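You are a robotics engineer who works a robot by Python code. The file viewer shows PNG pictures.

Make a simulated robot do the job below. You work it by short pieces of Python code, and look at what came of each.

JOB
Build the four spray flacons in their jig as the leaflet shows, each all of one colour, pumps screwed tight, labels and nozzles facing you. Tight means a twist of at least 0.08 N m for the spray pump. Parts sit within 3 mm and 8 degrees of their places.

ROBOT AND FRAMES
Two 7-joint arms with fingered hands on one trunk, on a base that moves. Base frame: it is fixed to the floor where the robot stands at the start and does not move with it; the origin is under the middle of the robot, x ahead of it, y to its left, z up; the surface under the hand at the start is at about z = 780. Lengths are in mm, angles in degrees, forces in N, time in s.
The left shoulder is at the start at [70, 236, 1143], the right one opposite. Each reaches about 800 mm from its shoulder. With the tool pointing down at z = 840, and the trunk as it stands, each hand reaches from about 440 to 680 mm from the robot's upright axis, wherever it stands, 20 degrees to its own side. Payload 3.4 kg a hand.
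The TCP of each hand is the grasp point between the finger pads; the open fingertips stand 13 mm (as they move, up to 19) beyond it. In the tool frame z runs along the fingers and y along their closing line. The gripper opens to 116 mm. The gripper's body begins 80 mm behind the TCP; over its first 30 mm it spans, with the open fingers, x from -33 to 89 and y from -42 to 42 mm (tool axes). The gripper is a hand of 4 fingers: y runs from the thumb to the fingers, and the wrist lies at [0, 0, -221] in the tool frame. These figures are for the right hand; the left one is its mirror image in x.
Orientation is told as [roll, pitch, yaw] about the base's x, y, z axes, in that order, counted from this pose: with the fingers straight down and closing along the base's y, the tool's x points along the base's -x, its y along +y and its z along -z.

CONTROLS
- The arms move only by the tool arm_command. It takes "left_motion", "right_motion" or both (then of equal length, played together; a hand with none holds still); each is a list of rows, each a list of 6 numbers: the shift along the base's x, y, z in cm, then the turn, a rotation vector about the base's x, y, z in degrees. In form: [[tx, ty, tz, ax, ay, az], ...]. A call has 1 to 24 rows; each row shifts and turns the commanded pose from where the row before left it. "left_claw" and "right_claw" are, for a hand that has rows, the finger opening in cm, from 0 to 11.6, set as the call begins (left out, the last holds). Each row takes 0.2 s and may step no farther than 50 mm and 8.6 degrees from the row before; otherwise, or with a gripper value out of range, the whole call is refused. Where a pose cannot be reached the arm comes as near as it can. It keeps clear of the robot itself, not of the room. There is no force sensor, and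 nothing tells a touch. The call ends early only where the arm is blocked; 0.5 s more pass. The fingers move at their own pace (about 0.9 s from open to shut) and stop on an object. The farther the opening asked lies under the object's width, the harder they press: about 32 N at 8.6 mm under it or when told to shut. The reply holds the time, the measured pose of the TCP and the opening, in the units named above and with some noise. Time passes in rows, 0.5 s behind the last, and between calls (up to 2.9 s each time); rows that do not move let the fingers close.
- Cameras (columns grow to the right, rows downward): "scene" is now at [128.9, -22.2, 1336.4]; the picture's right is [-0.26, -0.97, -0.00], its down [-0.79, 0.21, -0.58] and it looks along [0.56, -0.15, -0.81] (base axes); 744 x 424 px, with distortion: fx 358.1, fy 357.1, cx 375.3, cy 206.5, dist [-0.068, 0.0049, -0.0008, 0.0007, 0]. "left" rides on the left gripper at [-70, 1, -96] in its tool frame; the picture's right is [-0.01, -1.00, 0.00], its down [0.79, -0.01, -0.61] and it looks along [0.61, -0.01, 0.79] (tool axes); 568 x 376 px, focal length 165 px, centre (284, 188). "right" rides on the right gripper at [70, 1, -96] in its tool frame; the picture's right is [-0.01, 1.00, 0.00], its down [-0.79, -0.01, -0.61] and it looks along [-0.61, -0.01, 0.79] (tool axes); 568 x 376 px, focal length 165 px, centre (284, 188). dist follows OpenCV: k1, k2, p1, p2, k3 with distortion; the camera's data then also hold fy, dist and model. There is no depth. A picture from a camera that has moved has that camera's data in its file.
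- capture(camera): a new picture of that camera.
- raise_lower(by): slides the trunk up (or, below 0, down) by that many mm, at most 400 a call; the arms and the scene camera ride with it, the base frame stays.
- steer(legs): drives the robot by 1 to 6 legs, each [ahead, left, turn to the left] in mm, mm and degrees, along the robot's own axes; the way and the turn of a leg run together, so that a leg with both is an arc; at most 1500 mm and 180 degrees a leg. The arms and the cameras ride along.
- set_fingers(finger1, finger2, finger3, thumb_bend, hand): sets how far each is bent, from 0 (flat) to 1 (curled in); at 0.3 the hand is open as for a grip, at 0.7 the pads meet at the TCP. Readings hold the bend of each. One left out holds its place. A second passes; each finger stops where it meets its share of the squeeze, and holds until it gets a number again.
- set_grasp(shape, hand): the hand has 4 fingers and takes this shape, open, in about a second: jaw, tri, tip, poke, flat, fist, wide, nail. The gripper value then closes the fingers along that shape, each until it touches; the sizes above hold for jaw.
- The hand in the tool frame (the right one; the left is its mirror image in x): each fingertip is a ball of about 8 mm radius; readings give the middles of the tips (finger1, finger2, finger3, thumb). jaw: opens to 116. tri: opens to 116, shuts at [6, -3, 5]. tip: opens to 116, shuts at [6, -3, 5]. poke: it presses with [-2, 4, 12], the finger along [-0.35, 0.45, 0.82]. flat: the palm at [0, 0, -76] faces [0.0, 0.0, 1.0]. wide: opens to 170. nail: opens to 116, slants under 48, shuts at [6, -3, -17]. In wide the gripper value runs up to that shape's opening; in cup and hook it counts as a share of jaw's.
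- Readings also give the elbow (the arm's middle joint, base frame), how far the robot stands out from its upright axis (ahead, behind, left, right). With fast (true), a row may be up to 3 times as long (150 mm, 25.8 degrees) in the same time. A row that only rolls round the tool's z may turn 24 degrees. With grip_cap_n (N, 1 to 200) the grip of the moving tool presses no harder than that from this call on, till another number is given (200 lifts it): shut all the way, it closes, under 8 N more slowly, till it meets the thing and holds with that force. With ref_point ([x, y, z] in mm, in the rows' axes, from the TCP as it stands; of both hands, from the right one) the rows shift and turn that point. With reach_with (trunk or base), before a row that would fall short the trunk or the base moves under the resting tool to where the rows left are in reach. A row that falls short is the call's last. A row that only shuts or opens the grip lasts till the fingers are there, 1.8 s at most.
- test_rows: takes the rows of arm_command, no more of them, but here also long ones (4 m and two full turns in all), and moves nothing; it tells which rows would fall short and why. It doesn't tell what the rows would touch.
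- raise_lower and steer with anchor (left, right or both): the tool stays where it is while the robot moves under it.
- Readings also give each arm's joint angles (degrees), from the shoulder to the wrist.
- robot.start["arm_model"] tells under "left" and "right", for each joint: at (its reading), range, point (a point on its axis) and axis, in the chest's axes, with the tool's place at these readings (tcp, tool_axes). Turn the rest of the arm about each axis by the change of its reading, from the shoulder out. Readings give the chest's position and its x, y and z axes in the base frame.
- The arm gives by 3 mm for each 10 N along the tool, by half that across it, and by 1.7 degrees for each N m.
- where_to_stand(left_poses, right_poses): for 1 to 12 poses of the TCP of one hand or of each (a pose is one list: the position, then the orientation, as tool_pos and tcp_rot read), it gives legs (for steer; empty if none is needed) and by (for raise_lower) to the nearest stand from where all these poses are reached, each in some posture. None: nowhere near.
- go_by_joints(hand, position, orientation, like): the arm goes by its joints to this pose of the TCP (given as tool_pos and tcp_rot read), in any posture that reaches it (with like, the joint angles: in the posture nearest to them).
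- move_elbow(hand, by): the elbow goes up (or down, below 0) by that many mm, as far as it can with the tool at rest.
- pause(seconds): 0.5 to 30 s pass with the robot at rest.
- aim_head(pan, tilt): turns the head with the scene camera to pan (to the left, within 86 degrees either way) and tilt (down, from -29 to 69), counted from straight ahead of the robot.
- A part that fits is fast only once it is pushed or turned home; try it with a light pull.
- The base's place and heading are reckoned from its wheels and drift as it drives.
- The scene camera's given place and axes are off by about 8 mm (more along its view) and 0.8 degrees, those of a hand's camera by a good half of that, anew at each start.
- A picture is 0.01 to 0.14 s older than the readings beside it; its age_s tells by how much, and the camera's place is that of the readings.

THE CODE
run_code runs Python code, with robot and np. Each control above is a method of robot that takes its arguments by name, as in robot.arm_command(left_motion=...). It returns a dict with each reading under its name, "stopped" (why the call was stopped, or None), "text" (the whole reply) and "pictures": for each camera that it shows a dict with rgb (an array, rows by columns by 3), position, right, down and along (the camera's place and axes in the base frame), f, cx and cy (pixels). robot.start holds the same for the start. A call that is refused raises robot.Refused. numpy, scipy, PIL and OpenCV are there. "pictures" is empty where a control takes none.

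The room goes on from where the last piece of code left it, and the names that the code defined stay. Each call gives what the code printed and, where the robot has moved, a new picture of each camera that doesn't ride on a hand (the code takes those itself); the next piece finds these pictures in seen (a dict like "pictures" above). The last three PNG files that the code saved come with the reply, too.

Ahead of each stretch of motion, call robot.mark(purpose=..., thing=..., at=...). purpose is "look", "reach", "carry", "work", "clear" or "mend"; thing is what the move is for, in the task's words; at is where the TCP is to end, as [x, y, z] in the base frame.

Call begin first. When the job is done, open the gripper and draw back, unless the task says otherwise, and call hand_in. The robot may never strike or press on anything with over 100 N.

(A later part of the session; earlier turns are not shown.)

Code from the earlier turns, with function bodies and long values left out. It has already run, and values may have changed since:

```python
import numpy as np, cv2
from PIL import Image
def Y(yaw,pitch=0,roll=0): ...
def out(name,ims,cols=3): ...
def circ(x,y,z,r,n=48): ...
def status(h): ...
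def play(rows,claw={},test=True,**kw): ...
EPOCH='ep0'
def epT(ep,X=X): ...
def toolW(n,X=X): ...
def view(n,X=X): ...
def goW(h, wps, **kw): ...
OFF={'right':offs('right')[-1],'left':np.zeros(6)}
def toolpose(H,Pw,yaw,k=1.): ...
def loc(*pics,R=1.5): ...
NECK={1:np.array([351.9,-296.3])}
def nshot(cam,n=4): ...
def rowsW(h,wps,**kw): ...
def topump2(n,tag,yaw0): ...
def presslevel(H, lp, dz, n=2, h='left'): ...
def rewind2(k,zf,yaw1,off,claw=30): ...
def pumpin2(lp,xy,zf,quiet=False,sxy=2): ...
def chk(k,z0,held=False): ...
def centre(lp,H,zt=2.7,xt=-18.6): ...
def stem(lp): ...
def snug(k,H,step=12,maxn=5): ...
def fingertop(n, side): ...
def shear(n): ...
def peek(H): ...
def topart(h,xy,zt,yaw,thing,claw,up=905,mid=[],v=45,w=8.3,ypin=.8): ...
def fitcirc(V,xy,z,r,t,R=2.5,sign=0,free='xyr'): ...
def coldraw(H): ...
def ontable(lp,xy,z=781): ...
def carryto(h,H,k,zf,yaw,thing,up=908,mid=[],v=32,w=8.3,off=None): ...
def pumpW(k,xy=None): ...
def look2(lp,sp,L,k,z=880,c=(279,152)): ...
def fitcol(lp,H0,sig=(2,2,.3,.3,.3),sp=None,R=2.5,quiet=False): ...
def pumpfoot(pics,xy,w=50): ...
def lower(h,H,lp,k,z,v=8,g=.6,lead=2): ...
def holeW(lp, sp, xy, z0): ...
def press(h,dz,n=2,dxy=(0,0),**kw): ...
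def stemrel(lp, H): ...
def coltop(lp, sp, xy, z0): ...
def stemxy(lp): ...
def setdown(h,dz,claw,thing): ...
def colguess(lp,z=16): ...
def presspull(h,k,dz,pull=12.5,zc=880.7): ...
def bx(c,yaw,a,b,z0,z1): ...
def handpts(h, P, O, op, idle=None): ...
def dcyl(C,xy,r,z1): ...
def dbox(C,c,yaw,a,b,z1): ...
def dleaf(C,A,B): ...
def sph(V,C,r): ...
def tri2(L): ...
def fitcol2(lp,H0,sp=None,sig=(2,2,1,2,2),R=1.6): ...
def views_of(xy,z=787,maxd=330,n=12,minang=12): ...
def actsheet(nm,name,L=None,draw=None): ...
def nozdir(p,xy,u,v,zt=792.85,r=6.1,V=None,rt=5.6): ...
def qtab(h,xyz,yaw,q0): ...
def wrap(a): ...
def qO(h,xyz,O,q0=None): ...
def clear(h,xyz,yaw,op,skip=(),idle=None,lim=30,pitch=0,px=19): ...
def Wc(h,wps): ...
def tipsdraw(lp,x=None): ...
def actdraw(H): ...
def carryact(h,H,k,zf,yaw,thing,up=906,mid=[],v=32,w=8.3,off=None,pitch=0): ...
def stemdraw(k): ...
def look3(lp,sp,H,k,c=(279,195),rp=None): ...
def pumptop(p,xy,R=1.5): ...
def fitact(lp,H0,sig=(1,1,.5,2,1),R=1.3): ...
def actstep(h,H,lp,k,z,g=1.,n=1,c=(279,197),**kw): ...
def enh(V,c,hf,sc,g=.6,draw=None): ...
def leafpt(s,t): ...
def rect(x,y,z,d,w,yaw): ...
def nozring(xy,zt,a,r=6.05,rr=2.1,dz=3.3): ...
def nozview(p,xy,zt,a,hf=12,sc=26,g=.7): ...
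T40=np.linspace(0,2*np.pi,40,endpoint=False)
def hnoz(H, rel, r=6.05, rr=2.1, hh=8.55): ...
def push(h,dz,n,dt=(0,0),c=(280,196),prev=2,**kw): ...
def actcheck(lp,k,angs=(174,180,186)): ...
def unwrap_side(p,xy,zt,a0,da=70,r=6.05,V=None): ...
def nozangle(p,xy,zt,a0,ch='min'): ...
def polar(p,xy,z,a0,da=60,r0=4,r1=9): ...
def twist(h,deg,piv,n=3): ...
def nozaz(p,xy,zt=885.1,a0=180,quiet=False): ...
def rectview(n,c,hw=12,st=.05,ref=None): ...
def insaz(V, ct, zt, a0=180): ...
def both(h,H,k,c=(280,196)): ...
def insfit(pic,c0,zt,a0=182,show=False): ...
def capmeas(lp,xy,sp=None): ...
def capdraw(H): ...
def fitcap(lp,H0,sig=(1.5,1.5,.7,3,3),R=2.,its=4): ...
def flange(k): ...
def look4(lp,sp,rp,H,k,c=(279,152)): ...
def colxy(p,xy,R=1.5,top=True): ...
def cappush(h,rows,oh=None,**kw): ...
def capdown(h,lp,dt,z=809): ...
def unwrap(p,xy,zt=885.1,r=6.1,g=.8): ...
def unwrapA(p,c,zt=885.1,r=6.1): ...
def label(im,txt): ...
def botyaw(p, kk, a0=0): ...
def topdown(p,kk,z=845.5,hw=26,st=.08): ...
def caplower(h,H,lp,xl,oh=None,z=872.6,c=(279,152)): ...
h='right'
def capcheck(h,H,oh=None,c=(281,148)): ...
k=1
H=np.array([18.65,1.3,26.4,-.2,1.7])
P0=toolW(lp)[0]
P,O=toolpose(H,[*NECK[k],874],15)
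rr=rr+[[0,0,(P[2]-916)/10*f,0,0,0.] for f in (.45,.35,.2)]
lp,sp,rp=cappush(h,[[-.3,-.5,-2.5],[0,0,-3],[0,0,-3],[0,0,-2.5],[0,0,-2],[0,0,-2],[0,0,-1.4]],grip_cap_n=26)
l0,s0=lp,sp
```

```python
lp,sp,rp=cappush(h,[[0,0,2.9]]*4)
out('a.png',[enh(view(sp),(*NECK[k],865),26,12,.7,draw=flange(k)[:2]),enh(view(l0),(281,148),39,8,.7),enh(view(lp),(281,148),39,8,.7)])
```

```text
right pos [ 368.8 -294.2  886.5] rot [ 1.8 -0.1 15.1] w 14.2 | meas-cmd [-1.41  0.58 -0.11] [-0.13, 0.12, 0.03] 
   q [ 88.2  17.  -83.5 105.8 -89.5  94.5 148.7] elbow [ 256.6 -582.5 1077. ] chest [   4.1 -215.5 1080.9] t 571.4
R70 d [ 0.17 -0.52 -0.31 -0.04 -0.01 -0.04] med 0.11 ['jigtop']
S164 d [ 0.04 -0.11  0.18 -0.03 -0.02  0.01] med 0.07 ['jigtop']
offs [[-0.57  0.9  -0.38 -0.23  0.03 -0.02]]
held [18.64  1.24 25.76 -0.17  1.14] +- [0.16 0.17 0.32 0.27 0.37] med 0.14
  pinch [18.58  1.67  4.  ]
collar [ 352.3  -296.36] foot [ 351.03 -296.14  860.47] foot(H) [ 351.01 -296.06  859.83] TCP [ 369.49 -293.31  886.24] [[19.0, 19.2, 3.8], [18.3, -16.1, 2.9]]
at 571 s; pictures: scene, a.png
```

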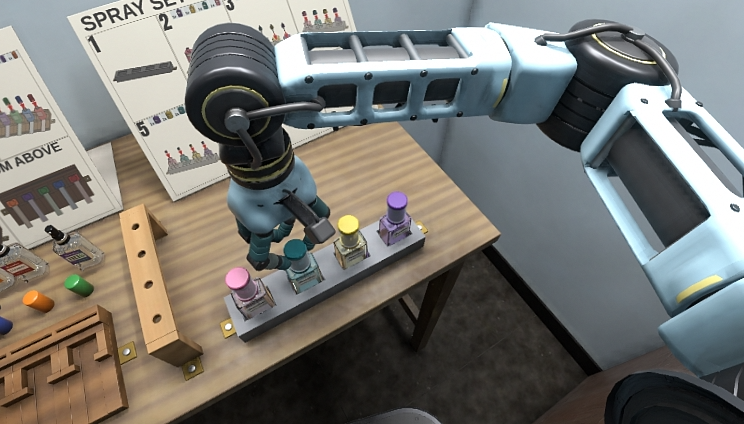

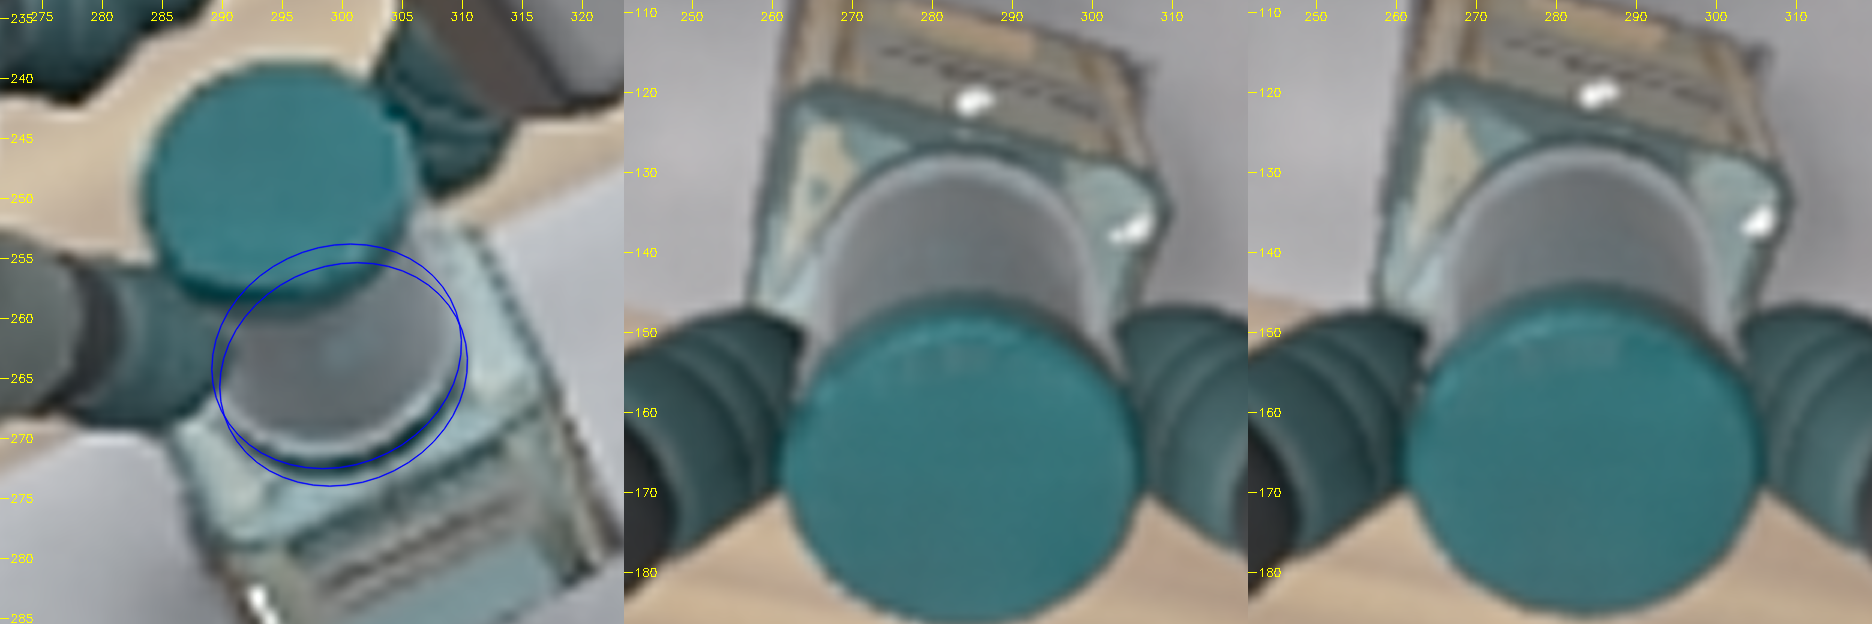

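```python
t,R=epT(EPOCH)
play({h:[[float(x) for x in np.r_[R.T@np.array([.15,-.25,-2.55])/10,0,0,0]]]*2},{})
robot.mark(purpose='clear',thing='teal cap',at=[390,-580,970])
play({h:[[0.]*6]*2},{h:38});status(h)
lq=nshot(h);loc(lq);P0=toolW(lq)[0]
goW(h,[([P0[0],P0[1],945],None),([390,-580,970],Y(25))],v=36,rnd=18)
sp=nshot('scene',12);rp=nshot('right',8);loc(sp,rp);Vs=view(sp)
Image.fromarray(np.clip(Vs['rgb'],0,255).astype(np.uint8)).resize((1488,848),Image.BICUBIC).save('b.png')
for kk in range(4):
    xy=colxy(sp,NECK[kk],top=False);c_,e=fitcirc(Vs,xy,891.5,13.2,T40,R=2,free='xy');c2,e2=fitcirc(Vs,xy,891.5,13.2,T40,R=2,free='zr');print(kk,xy.round(1),c_.round(1),c2.round(1),e2)
out('a.png',[topdown(sp,kk,hw=30,st=.125) for kk in range(4)]+[enh(Vs,(*NECK[kk],860),30,8,.8,draw=flange(kk)[:2]+[circ(*NECK[kk],891.5,13.2)]) for kk in range(4)],4)
Image.fromarray(np.clip(view(rp)['rgb'],0,255).astype(np.uint8)).resize((1704,1128),Image.BICUBIC).save('c.png')
```

```text
right pos [ 369.3 -295.5  882.2] rot [ 1.8 -0.1 15.1] w 38.4 | meas-cmd [-1.21 -0.22  0.69] [-0.13, 0.12, 0.03] 
   q [ 87.8  17.2 -84.  106.  -90.   94.1 148.6] elbow [ 254.2 -584.6 1073.9] chest [   4.1 -215.5 1081. ] t 573.4
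R71 d [ 0.29 -0.38 -0.08 -0.05 -0.02 -0.01] med 0.08 ['jigtop']
right pos [ 390.7 -580.5  971.4] rot [ 0.2  0.  25. ] w 38.4 | meas-cmd [-0.93 -0.01  1.4 ] [-0.02, 0.09, -0.07] 
   q [ 95.7  54.9 -76.9 100.2 -83.3 106.7  96.8] elbow [ 127.7 -707.6 1100.8] chest [   4.5 -216.8 1076.9] t 576.7
S165 d [ 0.01 -0.09  0.25 -0.02 -0.03 -0.  ] med 0.06 ['jigtop']
R72 d [ 0.49 -0.62 -0.45 -0.1  -0.05 -0.03] med 0.11 ['jigtop']
0 [ 350.9 -225. ] [ 351.7 -225.1  891.5   13.2] [ 350.9 -225.   892.6   13.3] 0.1
1 [ 351.5 -296.2] [ 352.3 -296.5  891.5   13.2] [ 351.5 -296.2  892.6   13.1] 0.21
2 [ 351.6 -368.1] [ 352.3 -368.7  891.5   13.2] [ 351.6 -368.1  892.8   13.4] 0.1
3 [ 352.8 -441. ] [ 353.1 -442.   891.5   13.2] [ 352.8 -441.   892.5   12.7] 0.21
at 577 s; pictures: scene, b.png, a.png, c.png
```

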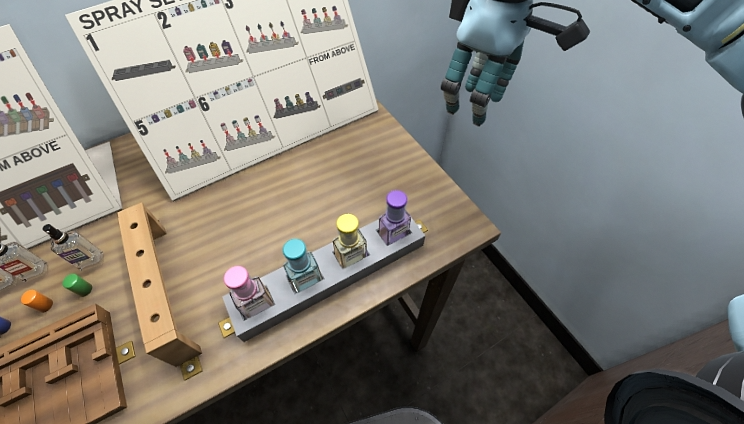

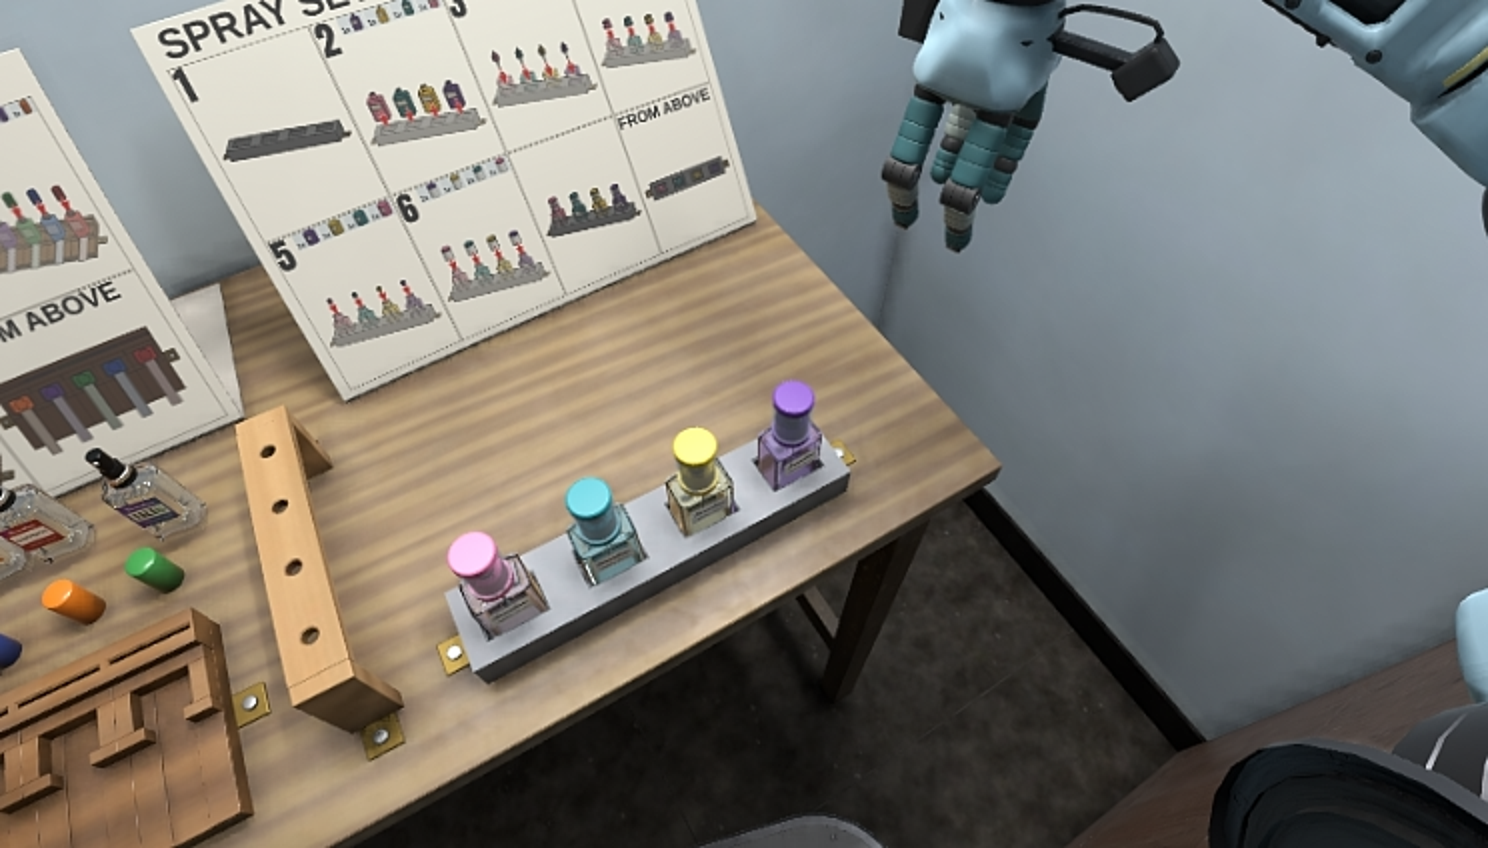

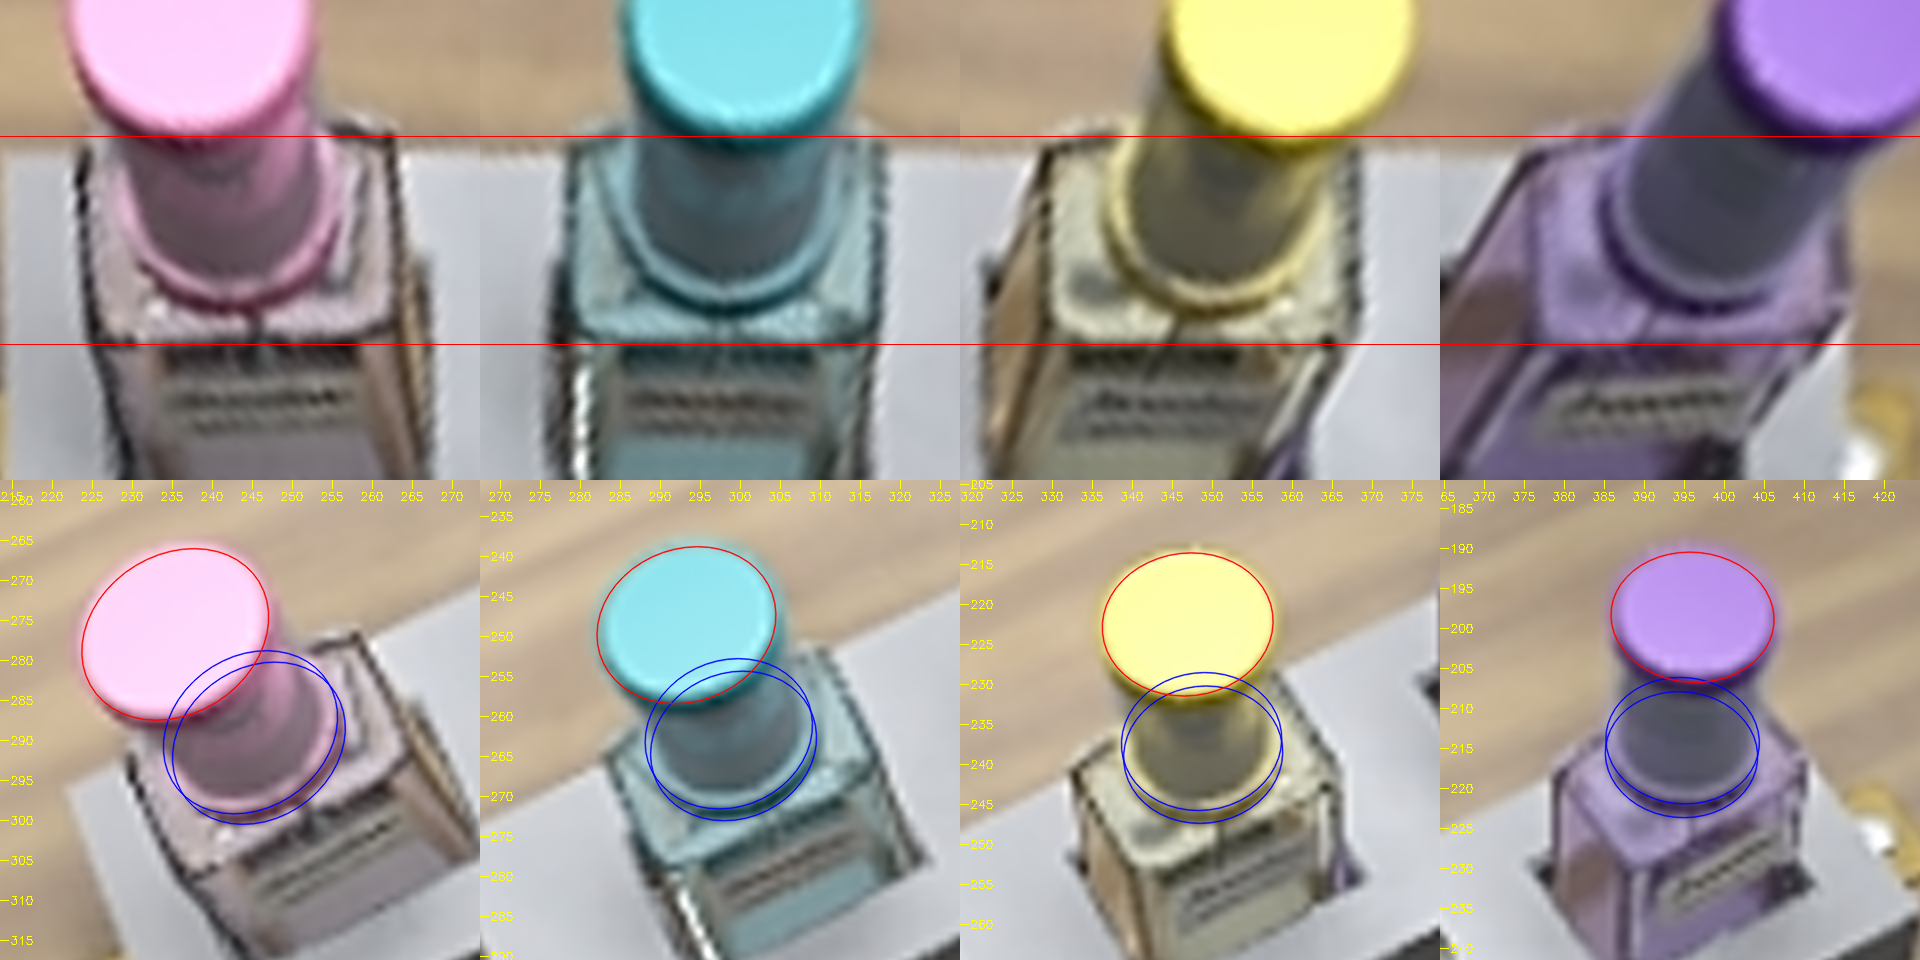

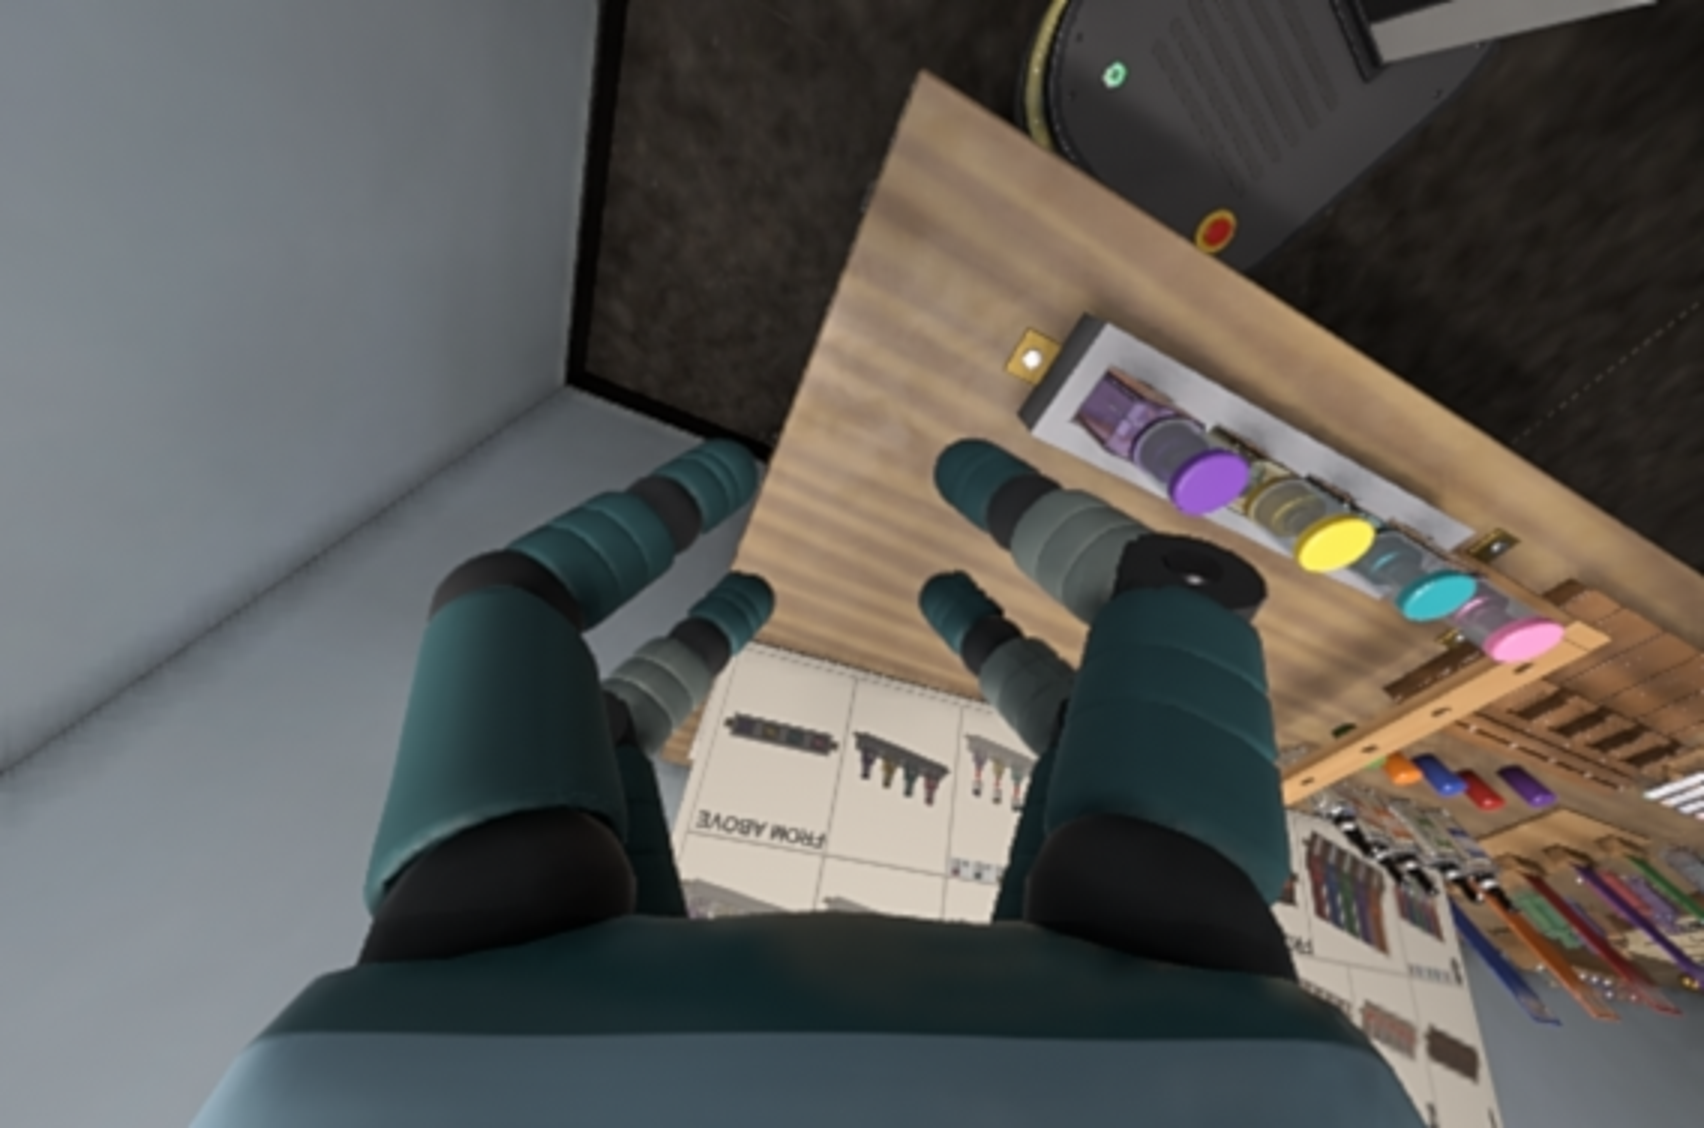

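```python
lp=nshot('left');V=view(lp)
Image.fromarray(np.clip(V['rgb'],0,255).astype(np.uint8)).resize((1704,1128),Image.BICUBIC).save('b.png')
out('a.png',[enh(view(n_),(540,20,810),60,8,.9) for n_ in ('S30','S165')]);status('left');status('right')
```

```text
left pos [394.   19.9 956.7] rot [   0.2   -0.3 -114.6] w 22.7 | meas-cmd [0.05 0.88 2.1 ] [-0.36, 0.25, 0.73] 
   q [  86.3   92.3  -64.2  133.7  -74.1  105.2 -146. ] elbow [ 218.   251.3 1093.1] chest [   4.5 -216.8 1076.9] t 576.7
right pos [ 390.7 -580.5  971.4] rot [ 0.2  0.  25. ] w 38.4 | meas-cmd [-0.93 -0.01  1.4 ] [-0.02, 0.09, -0.07] 
   q [ 95.7  54.9 -76.9 100.2 -83.3 106.7  96.8] elbow [ 127.7 -707.6 1100.8] chest [   4.5 -216.8 1076.9] t 576.7
at 577 s; pictures: b.png, a.png
```

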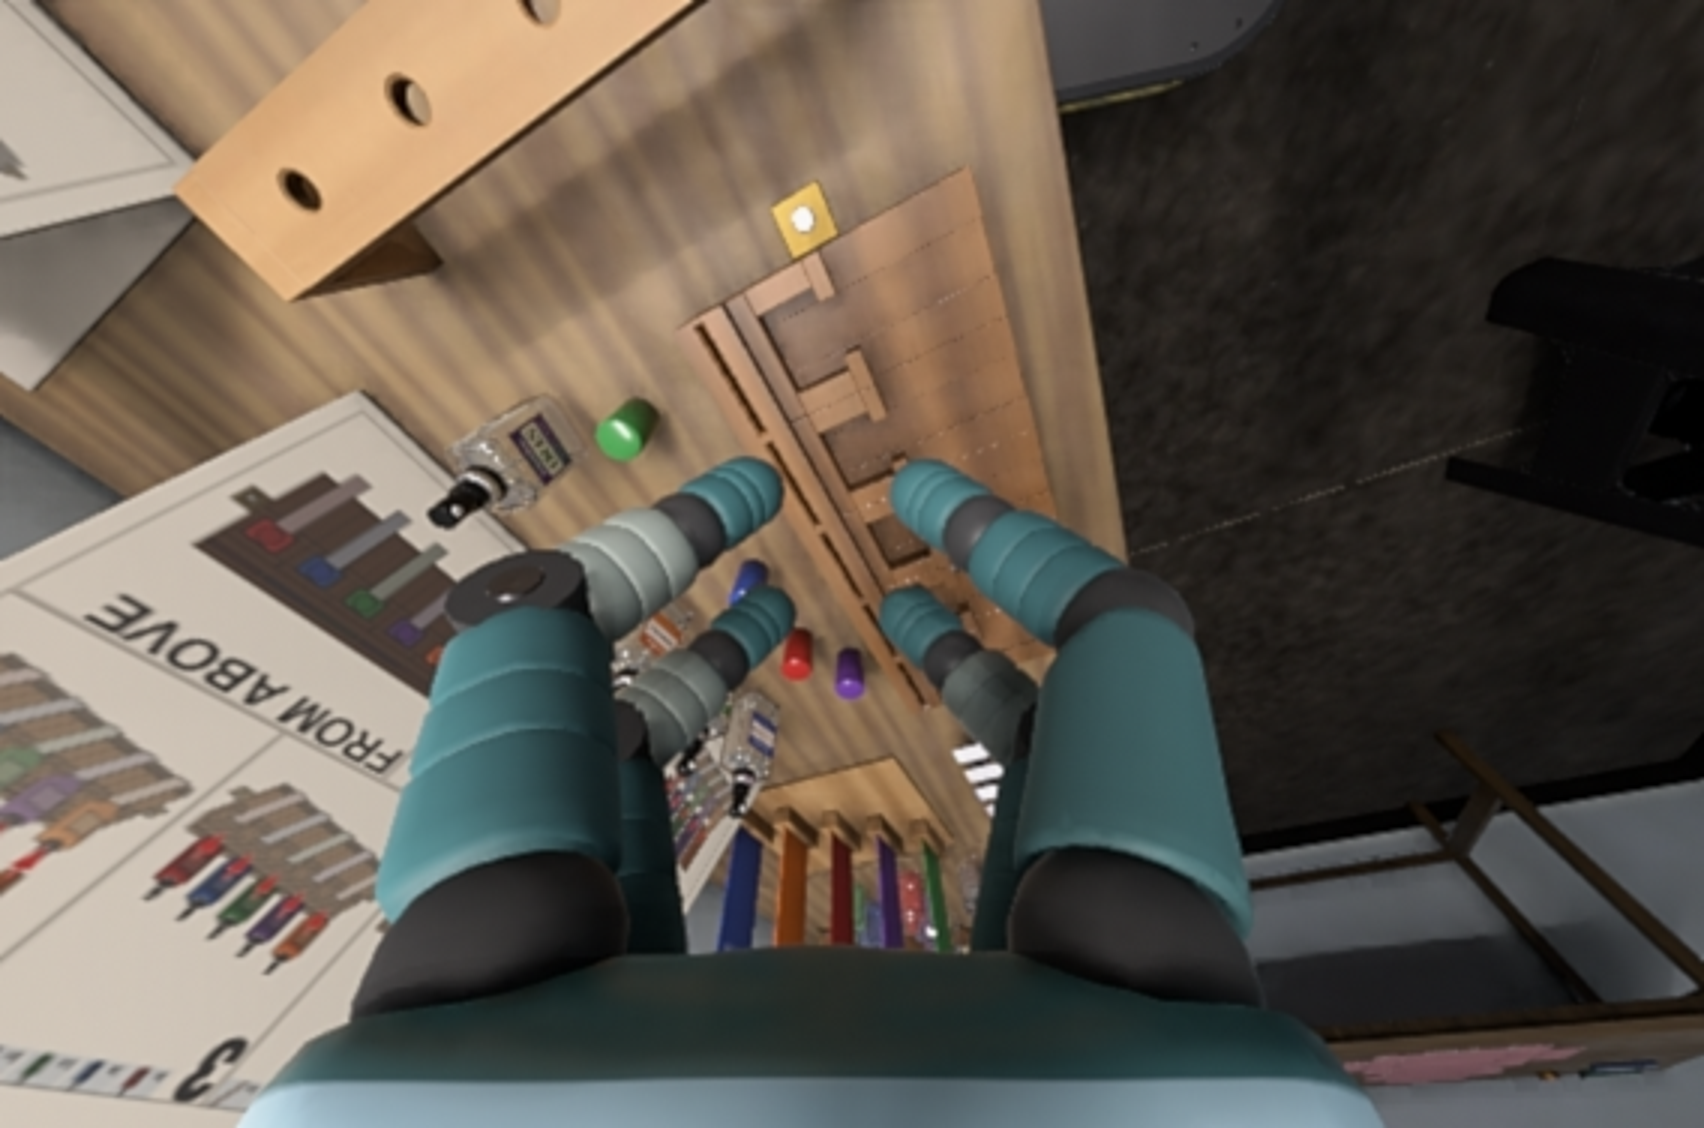

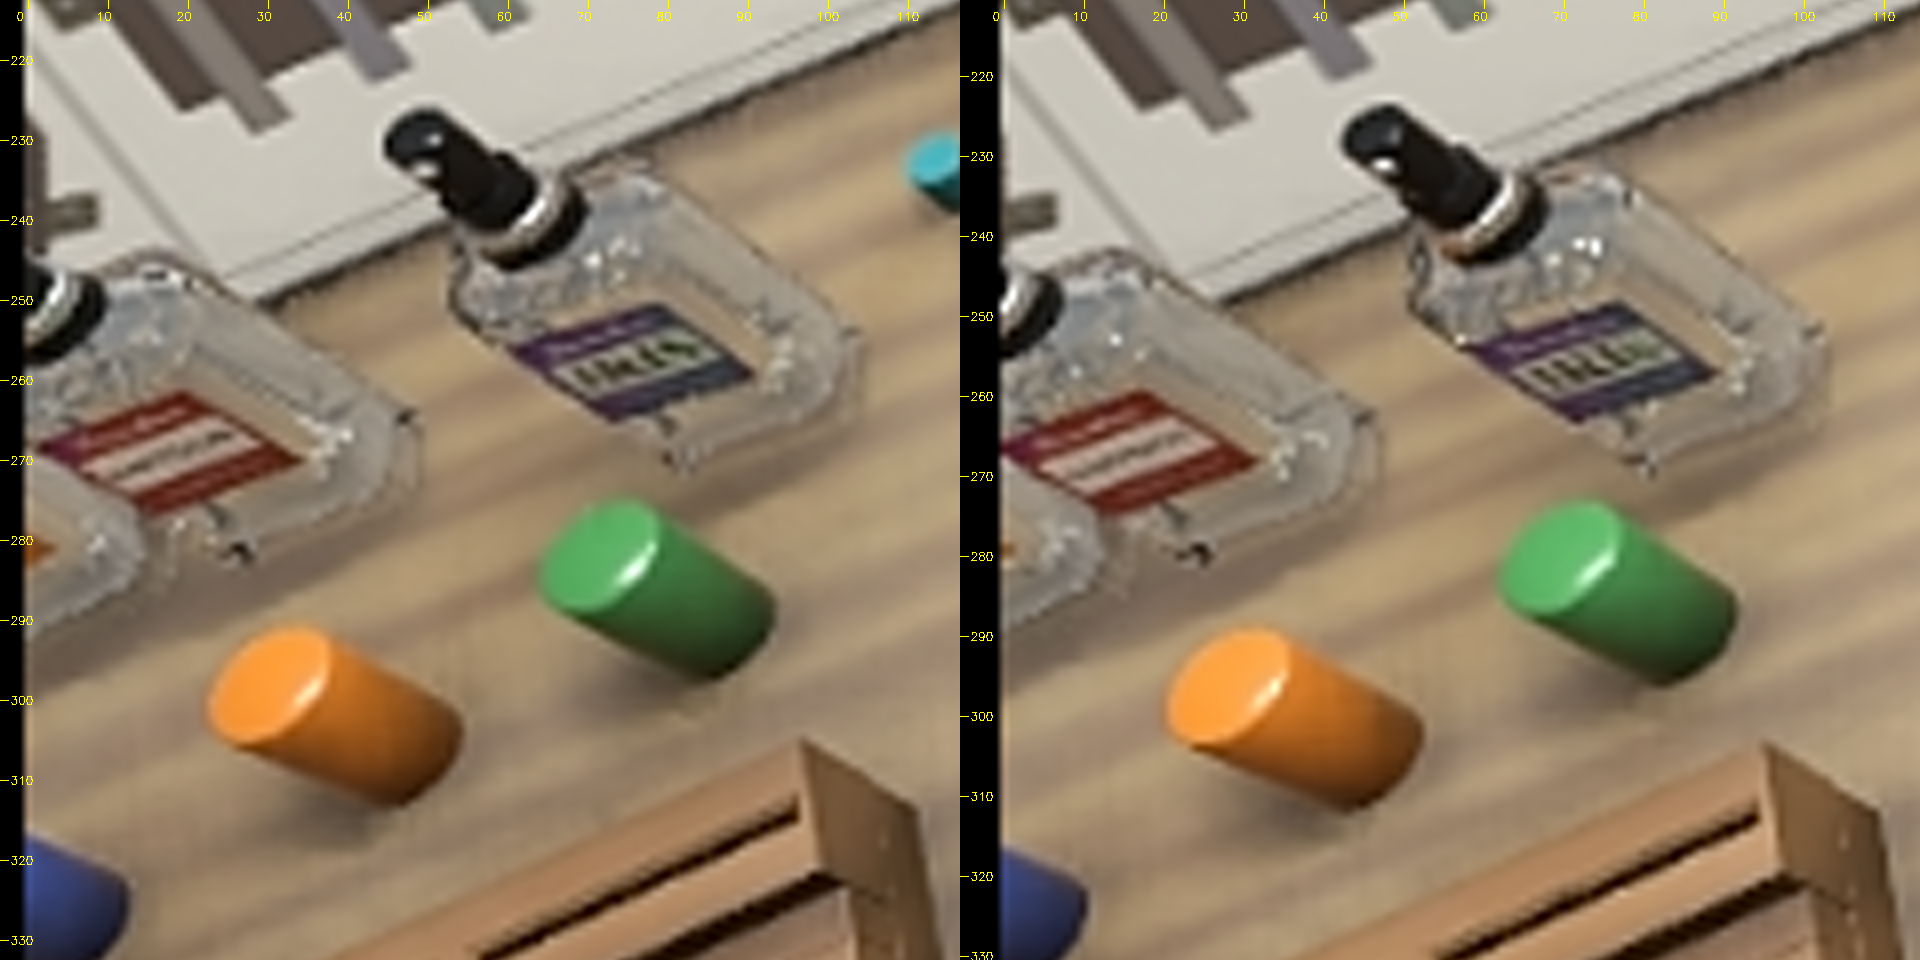

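Request:
hand_in()

```text
Handed in.
```

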